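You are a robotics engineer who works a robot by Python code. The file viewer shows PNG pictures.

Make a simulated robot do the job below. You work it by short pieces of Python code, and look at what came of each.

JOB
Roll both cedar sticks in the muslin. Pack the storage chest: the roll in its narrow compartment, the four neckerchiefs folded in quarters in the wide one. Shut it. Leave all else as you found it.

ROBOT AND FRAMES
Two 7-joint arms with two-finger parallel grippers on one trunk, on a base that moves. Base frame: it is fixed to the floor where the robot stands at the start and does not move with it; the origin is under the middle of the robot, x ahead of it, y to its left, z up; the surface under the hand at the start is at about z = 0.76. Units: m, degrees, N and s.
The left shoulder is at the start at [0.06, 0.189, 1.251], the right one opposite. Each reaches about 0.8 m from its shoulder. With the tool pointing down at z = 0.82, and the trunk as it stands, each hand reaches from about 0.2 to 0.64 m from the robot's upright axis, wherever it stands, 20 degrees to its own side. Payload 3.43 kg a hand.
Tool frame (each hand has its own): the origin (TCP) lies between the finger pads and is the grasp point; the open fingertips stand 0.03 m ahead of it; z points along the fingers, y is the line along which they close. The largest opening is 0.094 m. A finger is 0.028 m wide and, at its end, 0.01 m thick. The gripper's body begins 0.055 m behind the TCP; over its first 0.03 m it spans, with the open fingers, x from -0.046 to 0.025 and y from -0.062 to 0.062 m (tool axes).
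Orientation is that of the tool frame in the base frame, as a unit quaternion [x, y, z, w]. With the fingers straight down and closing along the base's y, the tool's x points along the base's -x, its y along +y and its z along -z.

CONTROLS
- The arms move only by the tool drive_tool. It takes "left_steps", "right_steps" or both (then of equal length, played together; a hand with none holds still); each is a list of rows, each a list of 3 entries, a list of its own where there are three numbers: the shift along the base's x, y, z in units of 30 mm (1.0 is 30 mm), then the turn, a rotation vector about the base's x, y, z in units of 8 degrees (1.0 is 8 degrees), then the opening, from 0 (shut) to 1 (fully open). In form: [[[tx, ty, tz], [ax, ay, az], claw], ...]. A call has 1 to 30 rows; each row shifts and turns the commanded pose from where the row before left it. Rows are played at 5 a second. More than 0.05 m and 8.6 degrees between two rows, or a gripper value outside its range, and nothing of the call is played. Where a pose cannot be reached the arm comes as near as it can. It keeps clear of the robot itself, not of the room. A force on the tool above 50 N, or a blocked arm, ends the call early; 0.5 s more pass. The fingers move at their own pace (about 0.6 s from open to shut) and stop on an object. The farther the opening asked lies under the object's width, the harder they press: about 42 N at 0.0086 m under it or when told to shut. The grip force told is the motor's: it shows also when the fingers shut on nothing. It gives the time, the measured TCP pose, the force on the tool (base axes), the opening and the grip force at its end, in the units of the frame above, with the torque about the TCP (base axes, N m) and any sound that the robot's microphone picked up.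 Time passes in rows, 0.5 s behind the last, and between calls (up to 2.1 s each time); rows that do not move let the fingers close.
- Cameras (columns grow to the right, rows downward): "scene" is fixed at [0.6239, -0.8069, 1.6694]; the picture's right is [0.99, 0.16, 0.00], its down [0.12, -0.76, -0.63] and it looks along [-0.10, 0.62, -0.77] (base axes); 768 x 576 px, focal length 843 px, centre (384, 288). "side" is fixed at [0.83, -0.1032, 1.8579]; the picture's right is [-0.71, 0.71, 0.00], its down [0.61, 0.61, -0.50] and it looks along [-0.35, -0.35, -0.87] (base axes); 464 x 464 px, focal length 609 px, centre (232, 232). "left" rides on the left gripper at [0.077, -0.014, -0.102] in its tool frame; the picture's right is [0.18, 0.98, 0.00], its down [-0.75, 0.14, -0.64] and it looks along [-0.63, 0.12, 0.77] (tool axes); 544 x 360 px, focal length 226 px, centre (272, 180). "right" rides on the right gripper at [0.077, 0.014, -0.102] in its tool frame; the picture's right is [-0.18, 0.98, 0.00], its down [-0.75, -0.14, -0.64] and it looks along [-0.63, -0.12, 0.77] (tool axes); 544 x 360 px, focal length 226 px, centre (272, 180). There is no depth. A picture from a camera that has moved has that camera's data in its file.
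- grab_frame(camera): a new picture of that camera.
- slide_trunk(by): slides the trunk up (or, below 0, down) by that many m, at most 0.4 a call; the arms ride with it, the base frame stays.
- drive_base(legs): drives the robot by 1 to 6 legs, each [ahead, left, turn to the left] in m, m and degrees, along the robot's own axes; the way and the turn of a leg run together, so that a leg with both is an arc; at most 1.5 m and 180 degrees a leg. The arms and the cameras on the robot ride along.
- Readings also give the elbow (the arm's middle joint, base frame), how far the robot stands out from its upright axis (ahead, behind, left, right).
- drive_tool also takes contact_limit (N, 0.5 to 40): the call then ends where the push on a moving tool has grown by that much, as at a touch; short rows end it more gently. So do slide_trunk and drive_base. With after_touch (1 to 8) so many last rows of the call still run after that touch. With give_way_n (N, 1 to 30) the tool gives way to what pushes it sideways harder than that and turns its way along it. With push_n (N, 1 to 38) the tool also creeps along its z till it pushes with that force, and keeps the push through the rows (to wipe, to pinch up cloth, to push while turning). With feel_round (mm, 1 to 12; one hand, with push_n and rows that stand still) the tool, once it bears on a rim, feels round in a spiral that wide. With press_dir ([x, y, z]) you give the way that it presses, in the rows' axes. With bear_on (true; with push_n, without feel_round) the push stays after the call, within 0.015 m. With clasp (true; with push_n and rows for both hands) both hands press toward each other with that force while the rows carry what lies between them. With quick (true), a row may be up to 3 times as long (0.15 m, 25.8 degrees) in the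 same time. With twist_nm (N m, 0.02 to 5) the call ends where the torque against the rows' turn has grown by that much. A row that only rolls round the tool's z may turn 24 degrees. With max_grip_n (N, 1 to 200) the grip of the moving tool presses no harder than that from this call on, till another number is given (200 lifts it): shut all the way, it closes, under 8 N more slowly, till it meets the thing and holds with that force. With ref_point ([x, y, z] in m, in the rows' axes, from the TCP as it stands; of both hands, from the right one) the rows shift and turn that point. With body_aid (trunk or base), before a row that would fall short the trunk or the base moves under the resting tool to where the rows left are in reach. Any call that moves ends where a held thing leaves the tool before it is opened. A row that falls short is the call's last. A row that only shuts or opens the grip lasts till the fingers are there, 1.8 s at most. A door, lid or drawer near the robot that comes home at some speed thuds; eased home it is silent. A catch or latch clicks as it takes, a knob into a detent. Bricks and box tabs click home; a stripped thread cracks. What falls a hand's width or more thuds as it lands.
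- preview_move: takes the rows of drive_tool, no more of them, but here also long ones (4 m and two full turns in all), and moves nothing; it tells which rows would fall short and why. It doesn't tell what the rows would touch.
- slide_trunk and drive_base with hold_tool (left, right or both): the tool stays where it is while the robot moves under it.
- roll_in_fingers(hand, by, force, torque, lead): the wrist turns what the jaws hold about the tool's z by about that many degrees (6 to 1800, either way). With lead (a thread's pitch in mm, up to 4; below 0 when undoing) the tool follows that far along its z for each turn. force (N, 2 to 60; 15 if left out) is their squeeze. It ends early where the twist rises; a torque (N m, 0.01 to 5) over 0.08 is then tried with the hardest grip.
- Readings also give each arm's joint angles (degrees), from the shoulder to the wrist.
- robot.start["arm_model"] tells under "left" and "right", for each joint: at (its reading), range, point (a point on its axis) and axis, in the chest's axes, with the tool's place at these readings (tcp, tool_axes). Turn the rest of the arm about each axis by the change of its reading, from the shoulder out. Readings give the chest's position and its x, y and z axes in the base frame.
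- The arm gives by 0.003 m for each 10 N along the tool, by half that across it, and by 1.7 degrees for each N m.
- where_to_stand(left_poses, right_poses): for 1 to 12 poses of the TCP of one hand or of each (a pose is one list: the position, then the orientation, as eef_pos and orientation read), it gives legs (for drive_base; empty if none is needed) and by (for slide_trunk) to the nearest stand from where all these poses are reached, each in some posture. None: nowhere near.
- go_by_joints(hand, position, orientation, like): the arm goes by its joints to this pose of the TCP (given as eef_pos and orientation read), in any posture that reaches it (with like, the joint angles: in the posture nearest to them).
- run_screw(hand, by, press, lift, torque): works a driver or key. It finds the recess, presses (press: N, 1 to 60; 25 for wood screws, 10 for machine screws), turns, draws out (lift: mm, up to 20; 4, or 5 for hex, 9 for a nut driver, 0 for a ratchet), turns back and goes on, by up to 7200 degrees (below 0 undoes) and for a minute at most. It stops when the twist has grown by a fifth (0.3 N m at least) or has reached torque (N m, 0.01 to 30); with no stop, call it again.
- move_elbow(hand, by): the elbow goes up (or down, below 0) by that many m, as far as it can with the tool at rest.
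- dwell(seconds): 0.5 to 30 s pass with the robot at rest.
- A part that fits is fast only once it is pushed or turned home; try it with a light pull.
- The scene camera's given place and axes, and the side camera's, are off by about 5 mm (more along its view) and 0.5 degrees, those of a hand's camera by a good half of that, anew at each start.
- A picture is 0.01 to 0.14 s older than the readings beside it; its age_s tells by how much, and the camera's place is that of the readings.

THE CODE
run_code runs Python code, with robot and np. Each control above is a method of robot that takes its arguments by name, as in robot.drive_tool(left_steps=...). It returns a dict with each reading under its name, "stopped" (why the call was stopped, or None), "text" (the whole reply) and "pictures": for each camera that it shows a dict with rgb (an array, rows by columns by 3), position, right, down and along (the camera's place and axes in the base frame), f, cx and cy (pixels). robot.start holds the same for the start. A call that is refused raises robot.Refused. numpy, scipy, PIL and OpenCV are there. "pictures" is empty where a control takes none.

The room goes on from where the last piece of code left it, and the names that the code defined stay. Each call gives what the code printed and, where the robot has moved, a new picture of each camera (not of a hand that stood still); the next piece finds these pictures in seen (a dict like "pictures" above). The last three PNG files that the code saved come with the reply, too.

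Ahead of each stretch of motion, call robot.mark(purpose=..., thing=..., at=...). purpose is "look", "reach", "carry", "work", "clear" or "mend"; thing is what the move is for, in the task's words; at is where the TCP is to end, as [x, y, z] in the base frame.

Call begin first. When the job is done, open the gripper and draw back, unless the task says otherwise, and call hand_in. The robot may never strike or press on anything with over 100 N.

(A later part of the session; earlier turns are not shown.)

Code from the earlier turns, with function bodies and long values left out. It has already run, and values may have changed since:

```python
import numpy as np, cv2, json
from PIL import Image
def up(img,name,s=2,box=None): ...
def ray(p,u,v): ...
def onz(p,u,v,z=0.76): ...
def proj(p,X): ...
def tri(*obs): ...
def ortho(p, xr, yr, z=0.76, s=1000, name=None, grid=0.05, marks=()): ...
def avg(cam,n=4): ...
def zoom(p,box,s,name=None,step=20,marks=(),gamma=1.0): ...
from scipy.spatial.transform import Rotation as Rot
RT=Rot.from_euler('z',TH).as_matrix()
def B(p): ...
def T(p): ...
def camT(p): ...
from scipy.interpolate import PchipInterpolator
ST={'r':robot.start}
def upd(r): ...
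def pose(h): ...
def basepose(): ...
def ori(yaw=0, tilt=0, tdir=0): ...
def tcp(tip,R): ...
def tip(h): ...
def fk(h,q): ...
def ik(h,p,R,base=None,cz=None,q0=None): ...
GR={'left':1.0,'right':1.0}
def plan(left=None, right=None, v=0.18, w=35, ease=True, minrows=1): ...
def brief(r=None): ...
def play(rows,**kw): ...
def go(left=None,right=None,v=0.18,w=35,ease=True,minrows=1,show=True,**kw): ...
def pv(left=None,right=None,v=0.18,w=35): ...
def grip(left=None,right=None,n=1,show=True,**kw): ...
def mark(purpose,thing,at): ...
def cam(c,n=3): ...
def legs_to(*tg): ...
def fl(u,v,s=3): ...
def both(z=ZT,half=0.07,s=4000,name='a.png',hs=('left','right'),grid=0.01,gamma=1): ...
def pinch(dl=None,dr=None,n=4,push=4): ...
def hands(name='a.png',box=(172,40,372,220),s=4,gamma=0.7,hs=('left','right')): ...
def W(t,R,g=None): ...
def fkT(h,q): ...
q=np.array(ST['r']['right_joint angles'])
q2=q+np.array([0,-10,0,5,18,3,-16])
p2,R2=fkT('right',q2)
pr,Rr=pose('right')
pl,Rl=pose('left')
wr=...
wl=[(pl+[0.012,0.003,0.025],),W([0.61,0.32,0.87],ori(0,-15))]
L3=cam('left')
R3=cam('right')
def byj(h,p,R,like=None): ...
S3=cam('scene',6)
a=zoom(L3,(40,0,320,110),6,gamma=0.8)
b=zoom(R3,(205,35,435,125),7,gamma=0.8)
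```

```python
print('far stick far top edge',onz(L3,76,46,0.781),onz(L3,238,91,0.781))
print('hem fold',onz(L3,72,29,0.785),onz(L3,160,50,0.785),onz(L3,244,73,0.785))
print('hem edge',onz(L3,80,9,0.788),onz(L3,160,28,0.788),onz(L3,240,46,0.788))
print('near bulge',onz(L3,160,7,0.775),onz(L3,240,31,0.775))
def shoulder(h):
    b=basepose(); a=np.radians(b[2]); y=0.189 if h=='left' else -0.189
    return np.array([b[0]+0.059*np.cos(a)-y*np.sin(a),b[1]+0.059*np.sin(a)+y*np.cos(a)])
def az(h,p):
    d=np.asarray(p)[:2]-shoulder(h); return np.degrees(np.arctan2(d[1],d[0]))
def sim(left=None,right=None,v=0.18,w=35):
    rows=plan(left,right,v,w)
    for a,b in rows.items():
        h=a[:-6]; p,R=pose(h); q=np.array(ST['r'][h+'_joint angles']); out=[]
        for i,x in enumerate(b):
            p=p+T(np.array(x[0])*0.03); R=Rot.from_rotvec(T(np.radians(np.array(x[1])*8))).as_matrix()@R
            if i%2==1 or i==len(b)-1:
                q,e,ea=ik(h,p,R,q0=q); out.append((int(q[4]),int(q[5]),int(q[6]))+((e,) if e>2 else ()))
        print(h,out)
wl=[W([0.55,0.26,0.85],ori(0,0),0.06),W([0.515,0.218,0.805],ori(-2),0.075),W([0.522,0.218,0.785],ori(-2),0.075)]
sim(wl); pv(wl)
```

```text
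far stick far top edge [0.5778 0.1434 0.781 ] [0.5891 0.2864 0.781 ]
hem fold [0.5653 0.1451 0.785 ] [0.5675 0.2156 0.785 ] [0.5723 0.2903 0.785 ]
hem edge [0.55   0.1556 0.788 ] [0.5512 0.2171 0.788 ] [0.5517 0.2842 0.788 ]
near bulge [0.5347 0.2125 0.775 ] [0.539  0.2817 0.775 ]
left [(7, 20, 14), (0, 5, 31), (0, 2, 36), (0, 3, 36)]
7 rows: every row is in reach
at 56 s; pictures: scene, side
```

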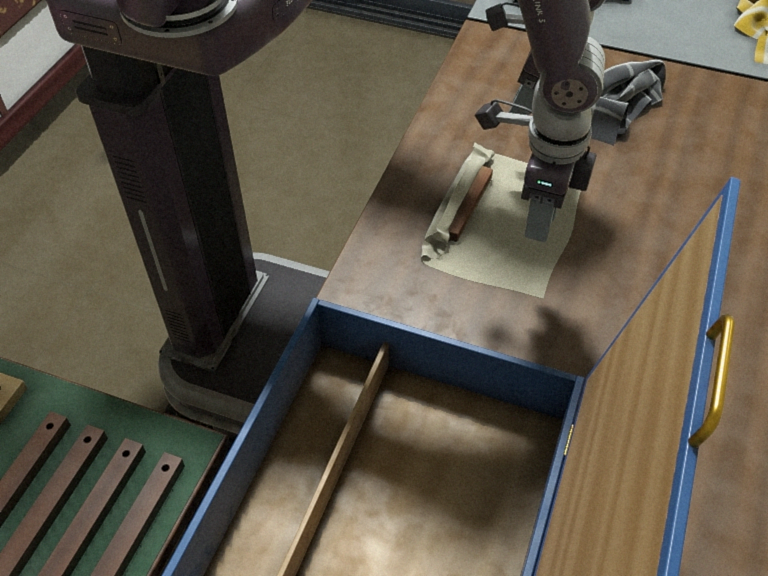

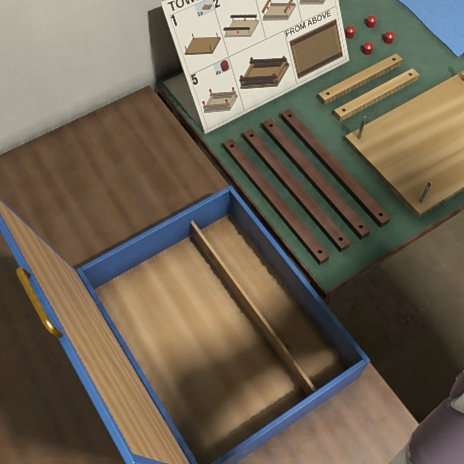

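```python
wl=[W([0.55,0.26,0.85],ori(0,0),0.06),W([0.518,0.218,0.805],ori(-2),0.085),W([0.524,0.218,0.7845],ori(-3),0.085)]
mark('reach','muslin hem',[0.524,0.218,0.8145])
go(wl,v=[0.15,0.12,0.06],show=False)
mark('work','muslin hem',[0.60,0.215,0.8145])
go([W([0.597,0.214,0.7845],ori(-3))],v=0.025,contact_limit=5)
hands(box=(122,0,422,200),s=4,hs=('left',))
zoom(cam('scene',4),(410,130,520,280),7,'b.png',gamma=0.8)
```

```text
l tip [0.5971 0.2145 0.7853] z [ 0.  0. -1.] y [0.05 1.   0.  ] w 0.0851 g 0.0 F [0.1 0.1 0.1] q [-31, 61, 38, 68, 0, 13, 29]
  r tip [0.7003 0.0892 0.8894] z [ 0. -0. -1.] y [ 0.  1. -0.] w 0.0296 g 0.0 F [0.2 0.  0. ] q [-7, 71, -12, 99, -1, 22, 8]
  t 62.1 base [0.201 0.229 0.1  ] cz 1.2557 stopped: None
  >> left joints allow a turn about the tool's z of: [200.0, -140.0]
at 62 s; pictures: scene, left, side, a.png, b.png
```

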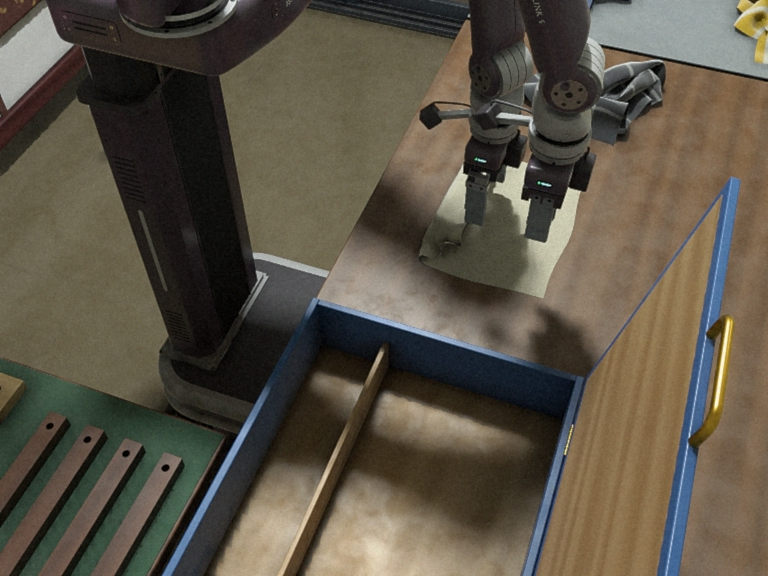

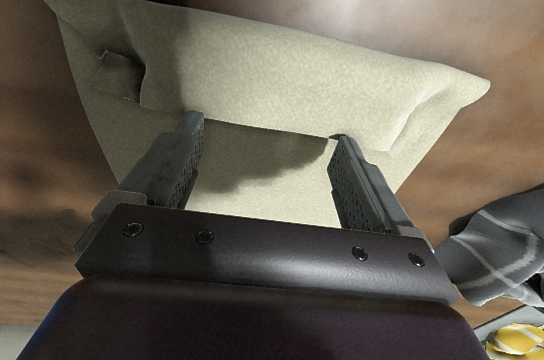

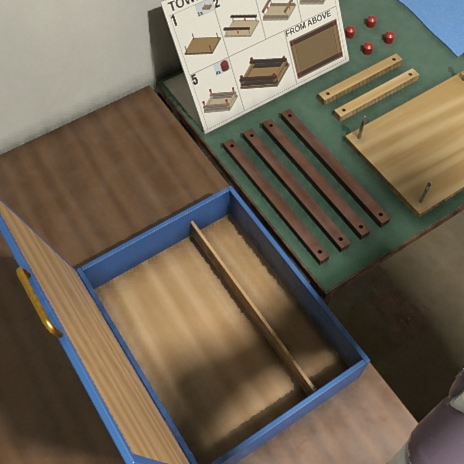

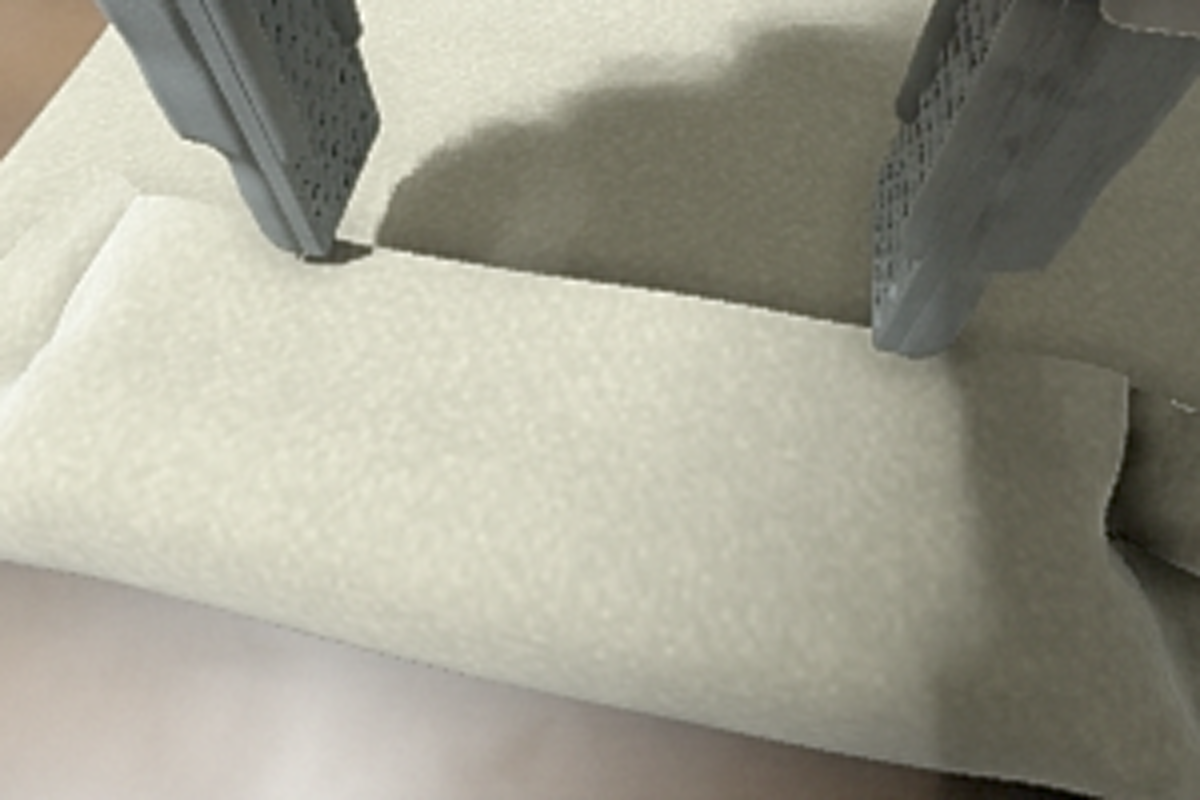

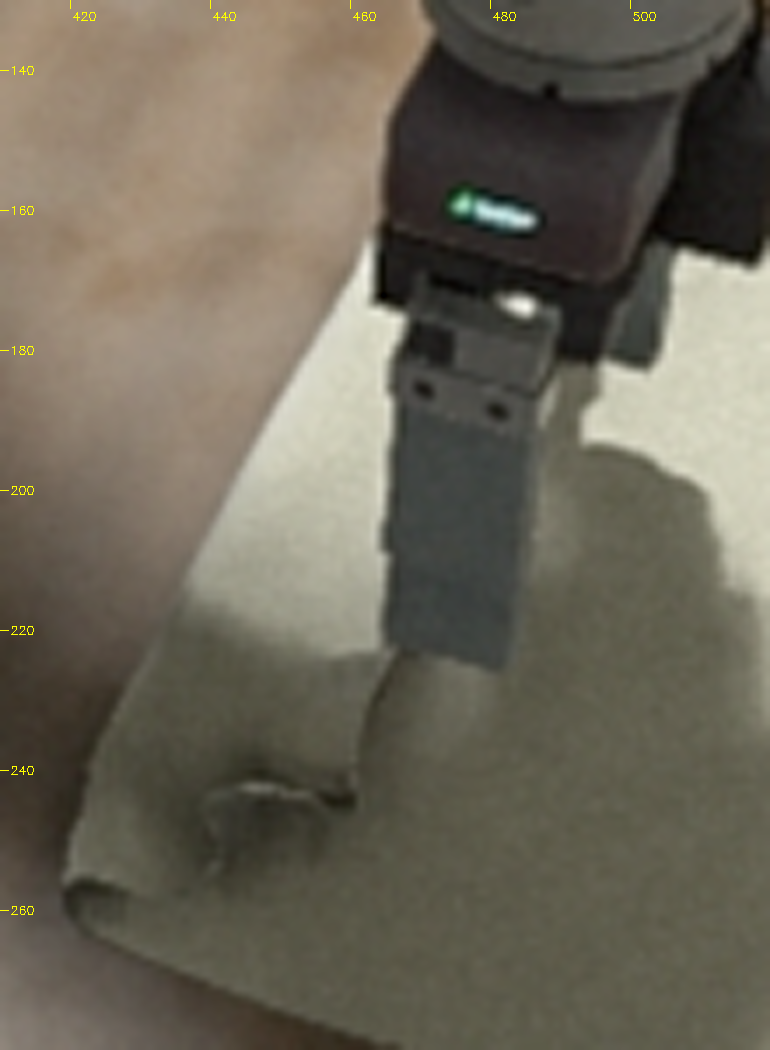

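```python
mark('reach','muslin far corners',[0.727,0.322,0.79])
go([W([0.61,0.22,0.815],ori(-2),0.07),W([0.70,0.31,0.83],ori(0),0.036),W([0.727,0.322,0.79],ori(0),0.036)],
   [W([0.705,0.092,0.875],ori(0),0.034),W([0.718,0.105,0.83],ori(0),0.036),W([0.724,0.110,0.79],ori(0),0.036)],v=0.13)
both(z=0.7605)
ortho(cam('scene'),(0.48,0.78),(0.04,0.40),z=0.76,s=2500,grid=0.02,name='b.png')
```

```text
l tip [0.7273 0.3225 0.7894] z [-0.   -0.01 -1.  ] y [-0.    1.   -0.01] w 0.0351 g 0.0 F [-0.3 -0.1  0.1] q [-11, 74, 24, 51, 1, 31, 11]
  r tip [0.7237 0.1106 0.7907] z [-0.    0.01 -1.  ] y [0.   1.   0.01] w 0.0367 g 0.1 F [0.1 0.  0.1] q [-9, 89, -12, 78, 1, 25, 8]
  t 64.6 base [0.201 0.229 0.1  ] cz 1.2557 stopped: None
  >> left joints allow a turn about the tool's z of: [180.0, -160.0] | right joints allow a turn about the tool's z of: [160.0, -180.0]
at 65 s; pictures: scene, right, left, side, a.png, b.png
```

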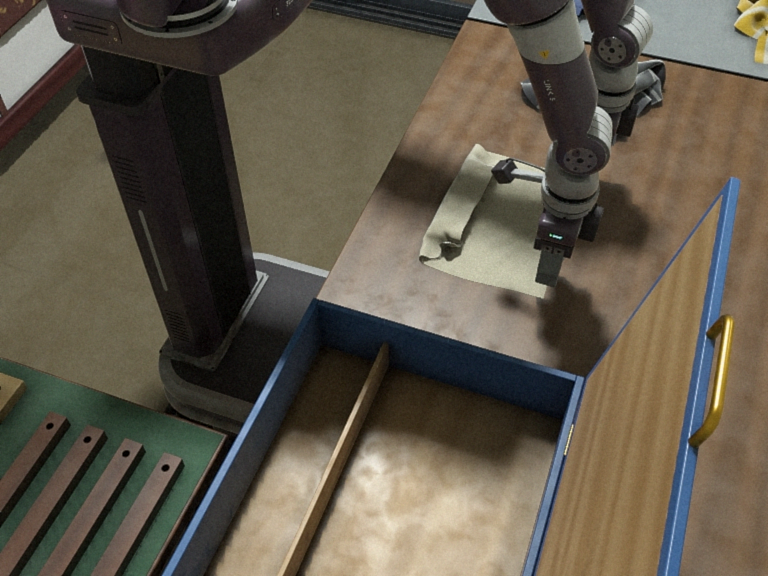

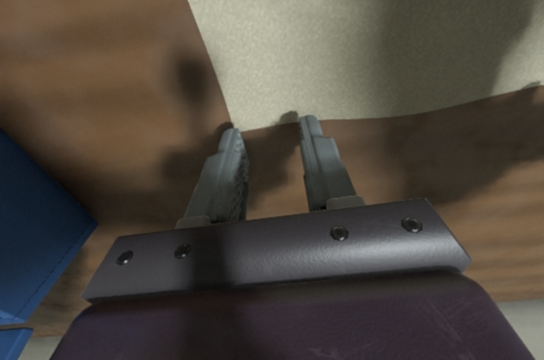

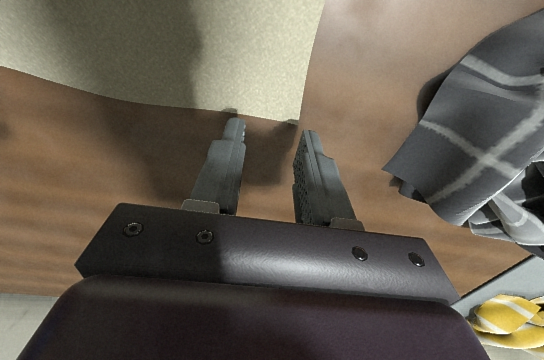

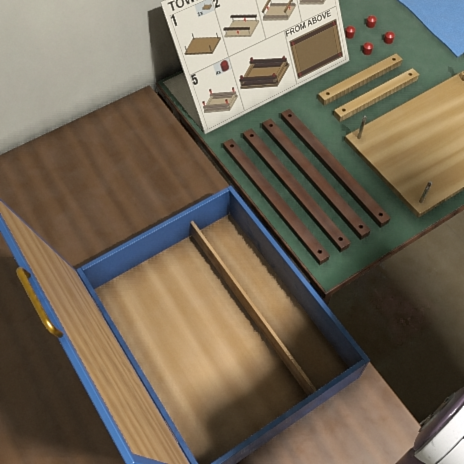

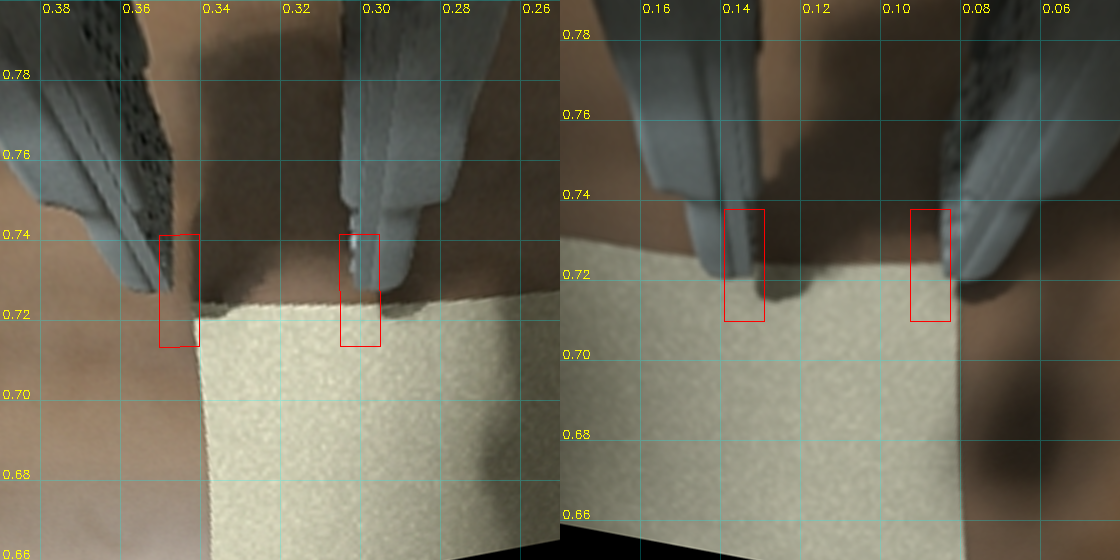

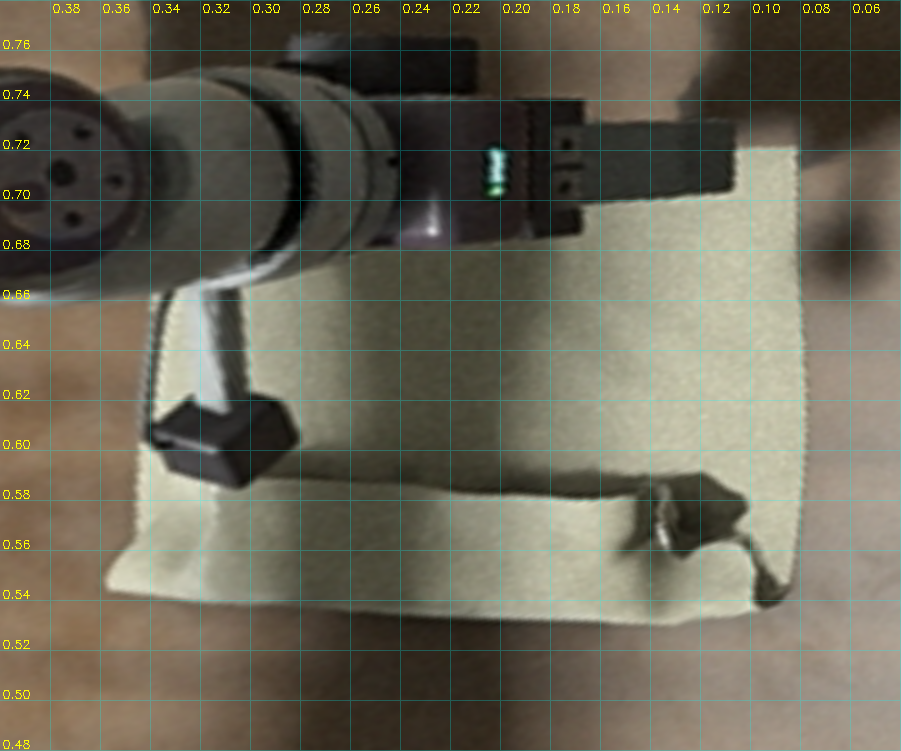

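```python
def cam(c,n=3):
    p=camT(avg(c,n))
    if c=='right': p['position']=p['position']-0.0028*pose('right')[1][:,0]
    return p
go([W([0.7273,0.318,0.767],ori(0))],[W([0.7305,0.105,0.767],ori(0))],v=0.08,show=False)
go([W([0.7273,0.318,0.757],ori(0))],[W([0.7305,0.105,0.757],ori(0))],v=0.025,contact_limit=2.5)
mark('work','muslin far edge',[0.727,0.308,0.79])
pinch([0,-0.010,0],[0,0.010,0])
hands()
```

```text
l tip [0.727  0.3175 0.764 ] z [-0.    0.01 -1.  ] y [-0.    1.    0.01] w 0.0351 g 0.0 F [ 0.   0.  -0.2] q [-12, 80, 22, 46, -1, 31, 13]
  r tip [0.7314 0.1049 0.7642] z [ 0.  0. -1.] y [0. 1. 0.] w 0.0336 g 0.1 F [-0.   0.1  0.8] q [-8, 95, -12, 70, 0, 26, 8]
  t 66.5 base [0.201 0.229 0.1  ] cz 1.2557 stopped: stopped in row 2 (right hand): the force on the tool changed by as much as was asked; the commanded pose now lies on the row's line, as far along as the tool got
  >> left joints allow a turn about the tool's z of: [180.0, -160.0] | right joints allow a turn about the tool's z of: [160.0, -180.0] | stopped in row 2 (right hand): the force on the tool changed by as much as was asked; the commanded pose now lies on the row's line, as far along as the tool got
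  l tip [0.7272 0.3076 0.7595] z [-0.    0.01 -1.  ] y [-0.    1.    0.01] w 0.0 g 30.0 F [ 0.3  0.1 -0.1] q [-13, 82, 21, 44, -1, 32, 14]
  r tip [0.731  0.1152 0.7641] z [-0. -0. -1.] y [ 0.  1. -0.] w 0.0048 g 25.0 F [-0.  -0.8  3. ] q [-9, 95, -12, 69, 0, 27, 9]
  t 68.0 base [0.201 0.229 0.1  ] cz 1.2555 stopped: None
  >> left joints allow a turn about the tool's z of: [180.0, -160.0] | right joints allow a turn about the tool's z of: [160.0, -180.0]
at 68 s; pictures: scene, right, left, side, a.png
```

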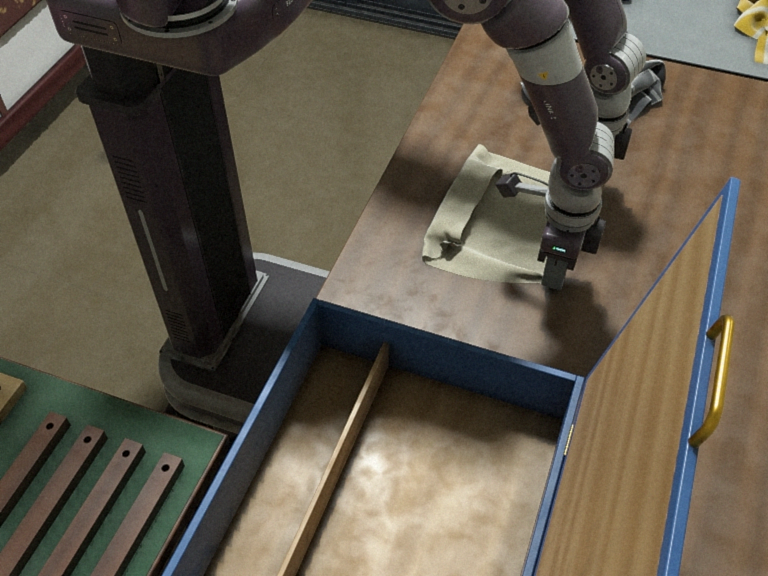

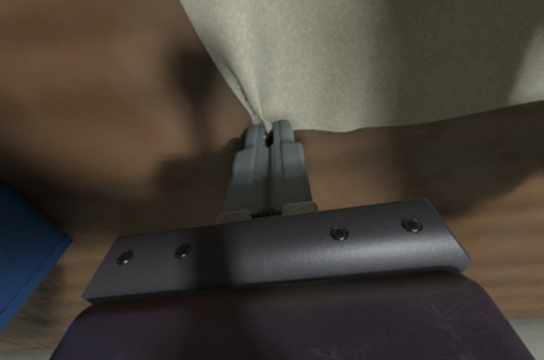

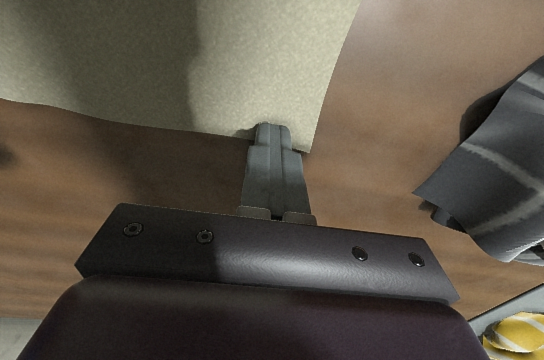

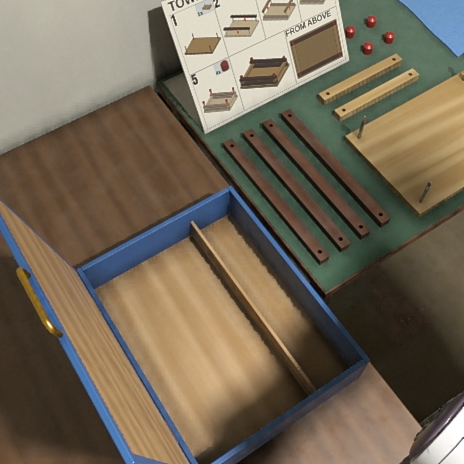

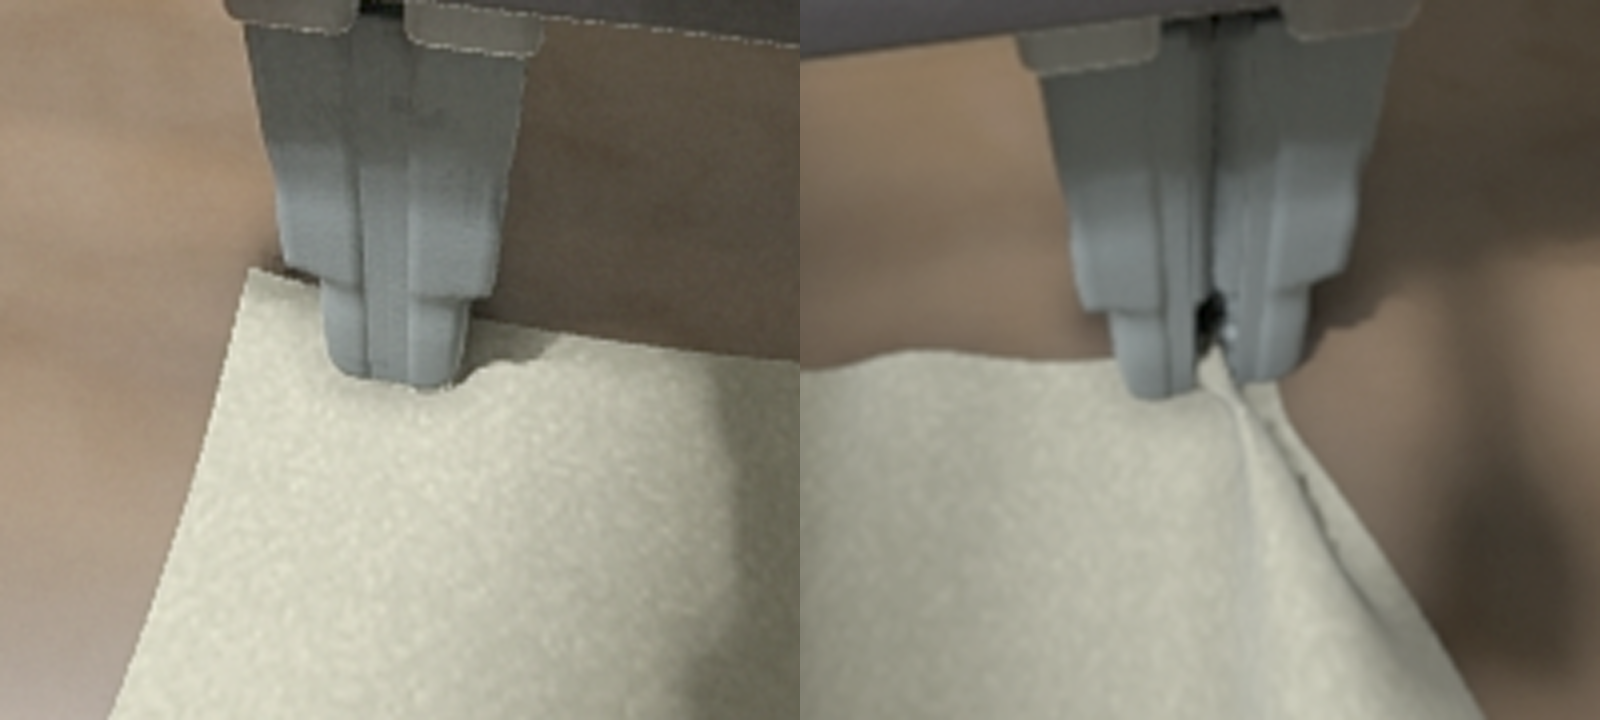

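```python
Lx=cam('left'); c=onz(Lx,310,153,0.760); print(c,onz(Lx,230,137,0.76))
def press(hs,push=4,maxn=4,n=3):
    for i in range(maxn):
        r=play({h+'_steps':[[[0,0,0],[0,0,0],GR[h]]]*n for h in hs},push_n=push)
        f=[round(-(Rot.from_quat(r[h+'_orientation']).as_matrix()[:,2]@np.array(r[h+'_force'])),1) for h in hs]
        print('  press',f,[round(tip(h)[2],4) for h in hs])
        if min(f)>push*0.45: break
    return r
mark('mend','muslin far corner',[c[0]+0.003,c[1]-0.024,0.79])
go([W(tip('left')+[0,0,0.006],ori(0),0.005),W([c[0]+0.003,c[1]-0.024,0.768],ori(0),0.036),W([c[0]+0.003,c[1]-0.024,0.7615],ori(0),0.036)],v=0.03,show=False)
press(['left'])
pinch([0,-0.008,0],None)
hands()
```

```text
[0.7301 0.3346 0.76  ] [0.7277 0.2794 0.76  ]
  press [np.float64(4.8)] [np.float64(0.7592)]
  l tip [0.7331 0.3027 0.7592] z [ 0.  0. -1.] y [0. 1. 0.] w 0.0019 g 30.5 F [-0.5  1.1  5.9] q [-14, 84, 20, 43, 0, 34, 13]
  r tip [0.731  0.1155 0.7641] z [-0.  0. -1.] y [0. 1. 0.] w 0.0048 g 25.1 F [ 0.2 -0.1  4.8] q [-9, 95, -12, 69, 0, 27, 9]
  t 71.6 base [0.201 0.229 0.1  ] cz 1.2556 stopped: None
  >> left joints allow a turn about the tool's z of: [180.0, -160.0]
at 72 s; pictures: scene, left, side, a.png
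```

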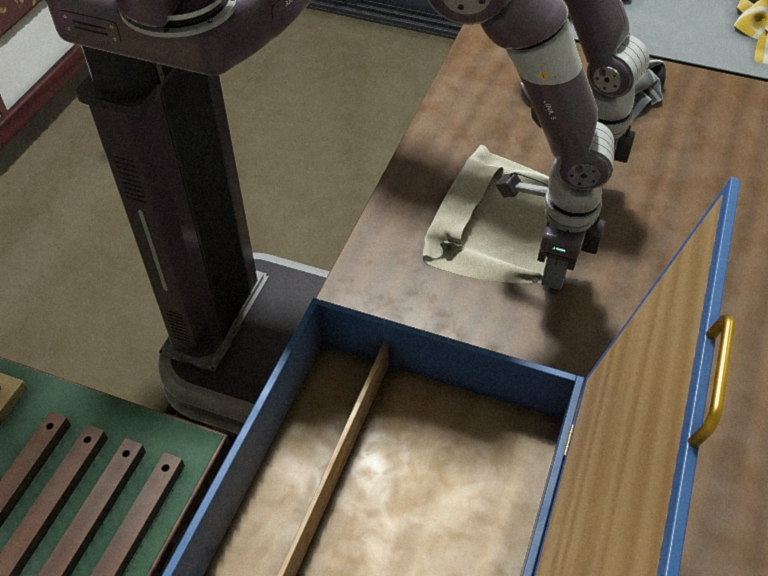

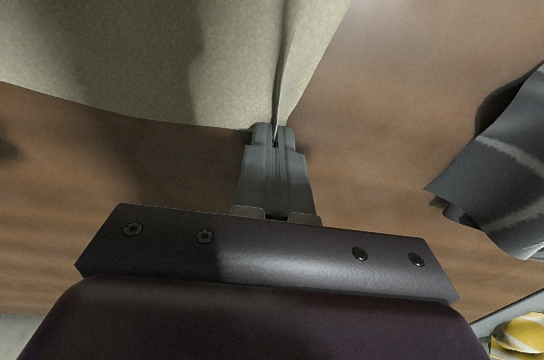

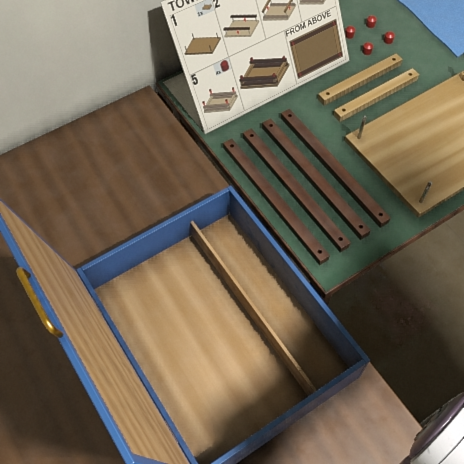

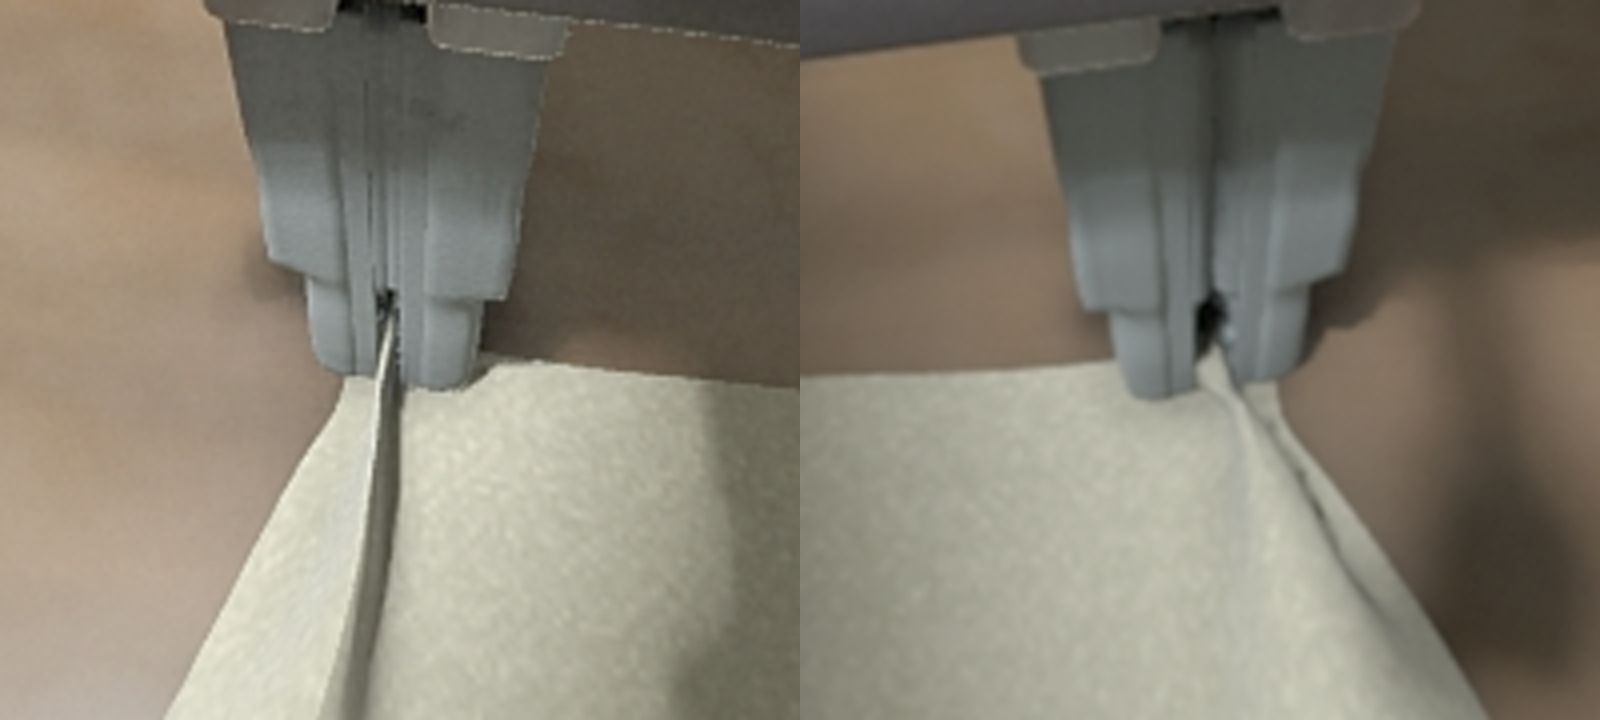

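```python
def rad(h,p,yaw=0,tilt=0): return ori(yaw,tilt,az(h,p))
def WR(h,t,yaw=0,tilt=0,g=None): return W(t,rad(h,t,yaw,tilt),g)
def oop(h,p,R):
    a=np.radians(az(h,p)); n=np.array([-np.sin(a),np.cos(a),0]); return np.arcsin(np.clip(R[:,2]@n,-1,1)),n
def plan(left=None,right=None,v=0.18,w=35,ease=True,minrows=1):
    Wd={}
    for h,l in (('left',left),('right',right)):
        if l is None: continue
        p,R=pose(h); ws=[(p,R,GR[h]*0.094)]
        for x in l:
            x=tuple(x)+(None,)*(3-len(x))
            ws.append(tuple(ws[-1][i] if x[i] is None else (np.asarray(x[i],float)) for i in range(3)))
        Wd[h]=ws
    n=len(next(iter(Wd.values())))
    vs=np.broadcast_to(v,(n-1,)); dt=[]
    for i in range(n-1):
        d=0.05
        for ws in Wd.values():
            d=max(d,np.linalg.norm(ws[i+1][0]-ws[i][0])/vs[i],np.degrees(Rot.from_matrix(ws[i+1][1]@ws[i][1].T).magnitude())/w)
        dt.append(d)
    t=np.r_[0,np.cumsum(dt)]
    N=max(minrows,int(np.ceil(t[-1]/0.2)))
    while True:
        if ease and N>=4:
            wt=np.ones(N+1); wt[0]=wt[-1]=0.5
        else: wt=np.ones(N)
        ts=np.r_[0,np.cumsum(wt)]/wt.sum()*t[-1]
        out={};ok=True
        for h,ws in Wd.items():
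            ps=PchipInterpolator(t,np.array([x[0] for x in ws]))(ts) if n>2 else ws[0][0]+np.outer(ts/t[-1],ws[1][0]-ws[0][0])
            gs=np.interp(ts,t,[float(x[2]) for x in ws])
            es=np.interp(ts,t,[oop(h,x[0],x[1])[0] for x in ws])
            Rs=[]
            for k,tt in enumerate(ts):
                i=min(np.searchsorted(t,tt,side='right')-1,n-2); f=(tt-t[i])/dt[i]
                R=Rot.from_rotvec(Rot.from_matrix(ws[i+1][1]@ws[i][1].T).as_rotvec()*f).as_matrix()@ws[i][1]
                e,nn=oop(h,ps[k],R); ax=np.cross(R[:,2],nn)
                if np.linalg.norm(ax)>0.5: R=Rot.from_rotvec(ax/np.linalg.norm(ax)*(es[k]-e)).as_matrix()@R
                Rs.append(R)
            rows=[]
            for k in range(1,len(ts)):
                d=B(ps[k]-ps[k-1]); a=np.degrees(B(Rot.from_matrix(Rs[k]@Rs[k-1].T).as_rotvec()))
                if np.linalg.norm(d)>0.049 or np.linalg.norm(a)>8.5: ok=False
                rows.append([(d/0.03).tolist(),(a/8).tolist(),float(np.clip(gs[k]/0.094,0,1))])
            out[h+'_steps']=rows
        if ok: return out
        N+=1
wl=[WR('left',[0.718,0.305,0.80],0,0),WR('left',[0.675,0.306,0.848],0,8),WR('left',[0.615,0.306,0.868],0,15),WR('left',[0.56,0.305,0.845],0,22),WR('left',[0.528,0.304,0.812],0,25)]
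wr=[WR('right',[0.714,0.114,0.808],0,0),WR('right',[0.666,0.113,0.86],0,8),WR('right',[0.60,0.113,0.882],0,15),WR('right',[0.537,0.114,0.855],0,22),WR('right',[0.50,0.116,0.818],0,25)]
sim(wl,wr,v=0.1); pv(wl+[WR('left',[0.51,0.304,0.775],0,25)],wr+[WR('right',[0.477,0.116,0.779],0,25)],v=0.1)
```

```text
left [(0, 32, 14), (0, 24, 14), (0, 13, 15), (-2, 2, 18), (0, -9, 17), (0, -21, 19), (0, -33, 21), (0, -42, 23), (0, -44, 23)]
right [(0, 25, 9), (0, 16, 9), (1, 4, 9), (-1, -9, 11), (0, -22, 12), (0, -38, 13), (0, -54, 15), (0, -65, 17), (0, -67, 17)]
20 rows: every row is in reach
at 72 s; pictures: scene, side
```

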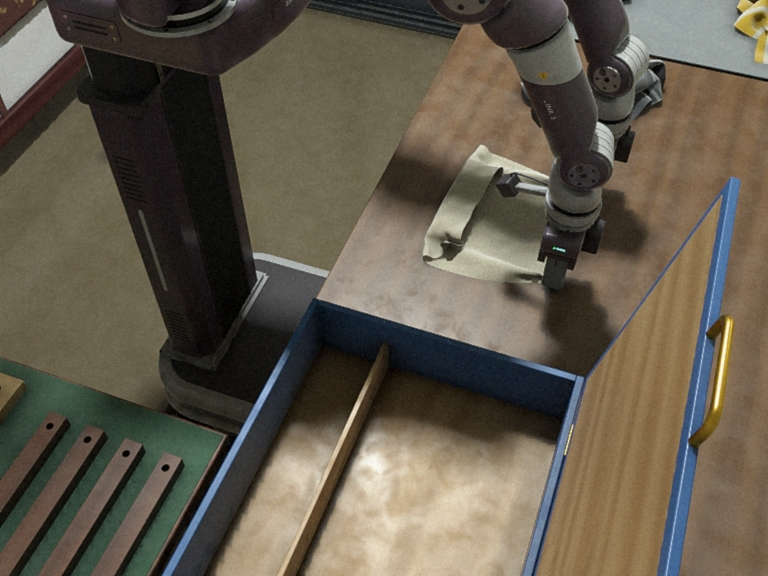

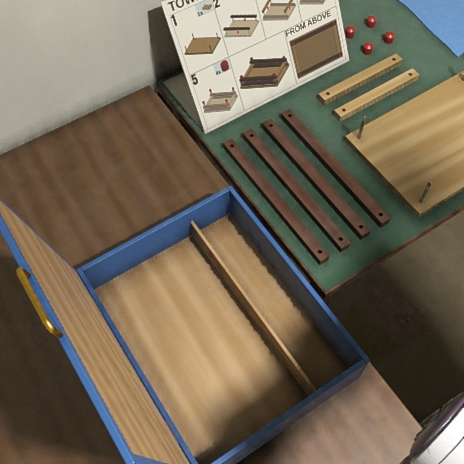

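```python
mark('work','muslin far edge',[0.50,0.31,0.80])
go(wl+[WR('left',[0.511,0.304,0.776],0,25)],wr+[WR('right',[0.479,0.116,0.780],0,25)],v=0.1)
hands(box=(72,40,472,230),s=2)
zoom(cam('scene',4),(350,110,560,300),5,'b.png',gamma=0.8)
```

```text
l tip [0.5107 0.3037 0.7749] z [ 0.39 -0.18 -0.9 ] y [ 0.04  0.98 -0.18] w 0.0019 g 30.5 F [-0.2 -2.4 -0.1] q [-24, 40, 84, 72, -1, -42, 24]
  r tip [0.4784 0.1163 0.7787] z [ 0.4   0.14 -0.9 ] y [-0.03  0.99  0.14] w 0.0021 g 13.5 F [0.6 2.5 0.2] q [-21, 70, 41, 110, 1, -67, 20]
  t 76.4 base [0.201 0.229 0.1  ] cz 1.253 stopped: None
  >> left joints allow a turn about the tool's z of: [190.0, -140.0] | right joints allow a turn about the tool's z of: [150.0, -190.0]
at 77 s; pictures: scene, right, left, side, a.png, b.png
```

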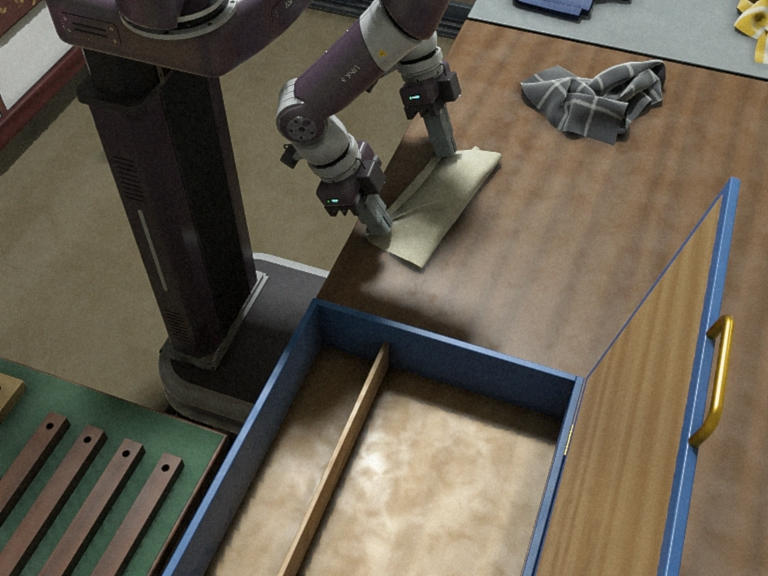

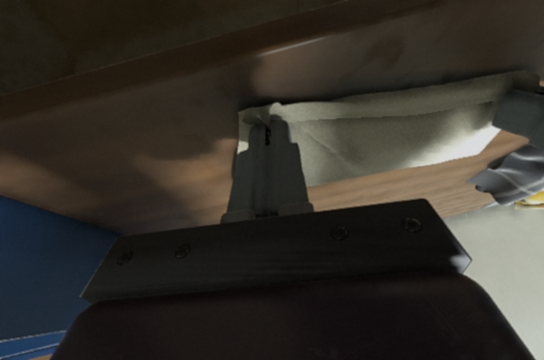

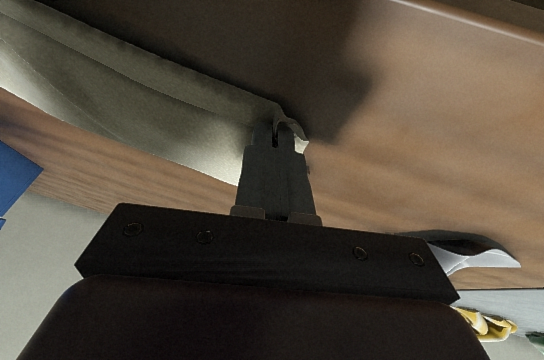

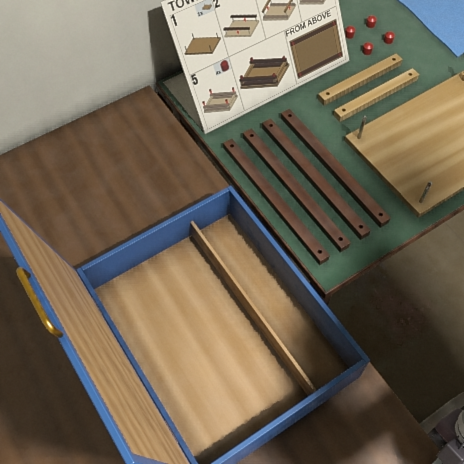

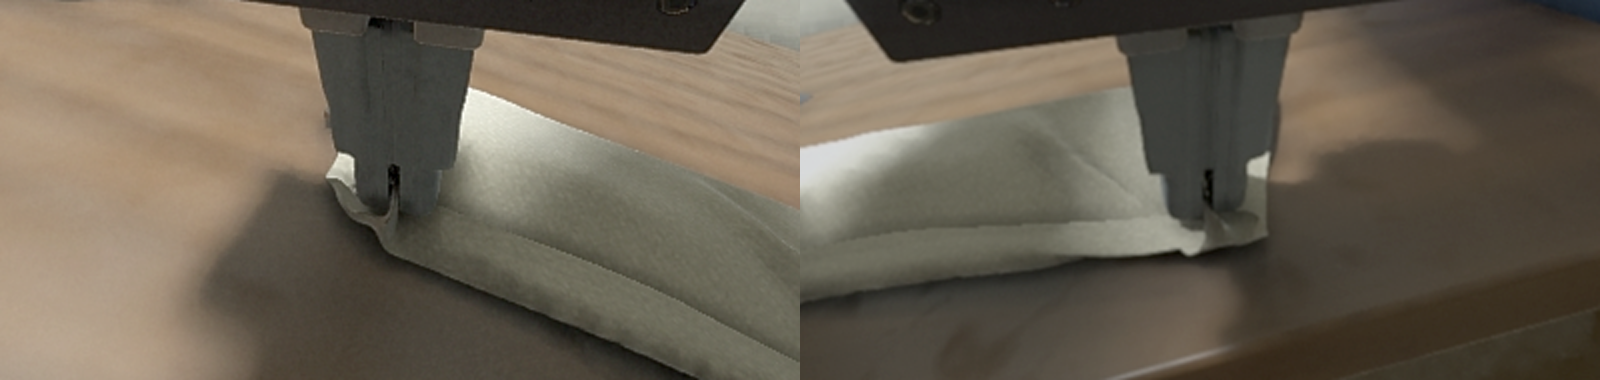

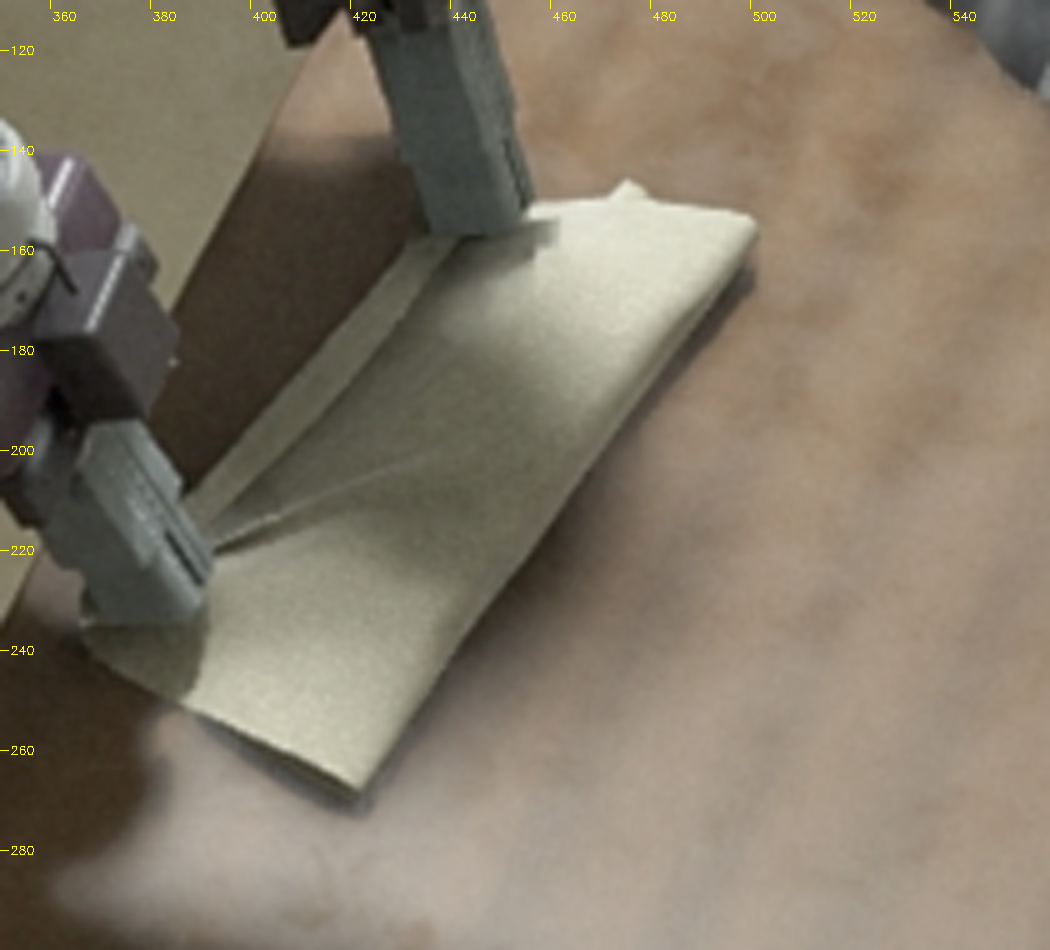

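```python
mark('clear','muslin',[0.54,0.40,0.92])
grip(left=0.03,right=0.03,show=False)
wl=[WR('left',[0.505,0.31,0.815],0,25),WR('left',[0.52,0.37,0.87],0,20),WR('left',[0.56,0.46,0.92],0,15)]
wr=[WR('right',[0.475,0.113,0.818],0,25),WR('right',[0.51,0.15,0.87],-45,12,0.06),WR('right',[0.545,0.205,0.87],-100,0,0.08)]
sim(wl,wr); pv(wl,wr)
mark('reach','muslin roll',[0.545,0.205,0.90])
go(wl,wr,v=0.15,w=40)
S3=cam('scene',4); R3=cam('right'); L3=cam('left')
ims=[ortho(c,(0.44,0.66),(0.05,0.39),z=0.775,s=2400,grid=0.02,marks=[tip('right')]) for c in (S3,R3)]
Image.fromarray(np.hstack(ims)).save('a.png')
```

```text
left [(0, -41, 23), (0, -38, 20), (0, -35, 16), (0, -31, 11), (0, -27, 7), (0, -22, 2), (0, -18, -3), (0, -12, -7), (1, -11, -8)]
right [(0, -67, 21), (0, -58, 35), (0, -45, 50), (0, -34, 66), (0, -25, 81), (0, -17, 96), (-1, -9, 111), (9, 0, 117), (2, 2, 128)]
17 rows: right hand would fall short: row 2, 3, 4 (row 2: the arm would meet the robot's body; short by 0.003 m and 0.0 degrees; another posture of the arm reaches the last pose; with body_aid the robot looks for a place from which the rows are in reach)
  l tip [0.5053 0.3157 0.8295] z [ 0.37 -0.15 -0.92] y [ 0.03  0.99 -0.15] w 0.0298 g 0.1 F [ 0.   0.3 -0.3] q [-23, 25, 84, 87, 0, -39, 22]
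  r tip [0.476  0.1131 0.8192] z [ 0.39  0.13 -0.91] y [-0.01  0.99  0.14] w 0.0351 g 0.1 F [-0.   0.1  0. ] q [-20, 62, 42, 119, 1, -67, 21]
  t 78.6 base [0.201 0.229 0.1  ] cz 1.253 stopped: None
  >> right hand out of reach, approached as far as the arm can: row 3 (row 3: the arm would meet the robot's body; short by 0.013 m and 7.0 degrees) | left joints allow a turn about the tool's z of: [190.0, -150.0] | right joints allow a turn about the tool's z of: [150.0, -190.0]
at 79 s; pictures: scene, right, left, side, a.png
```

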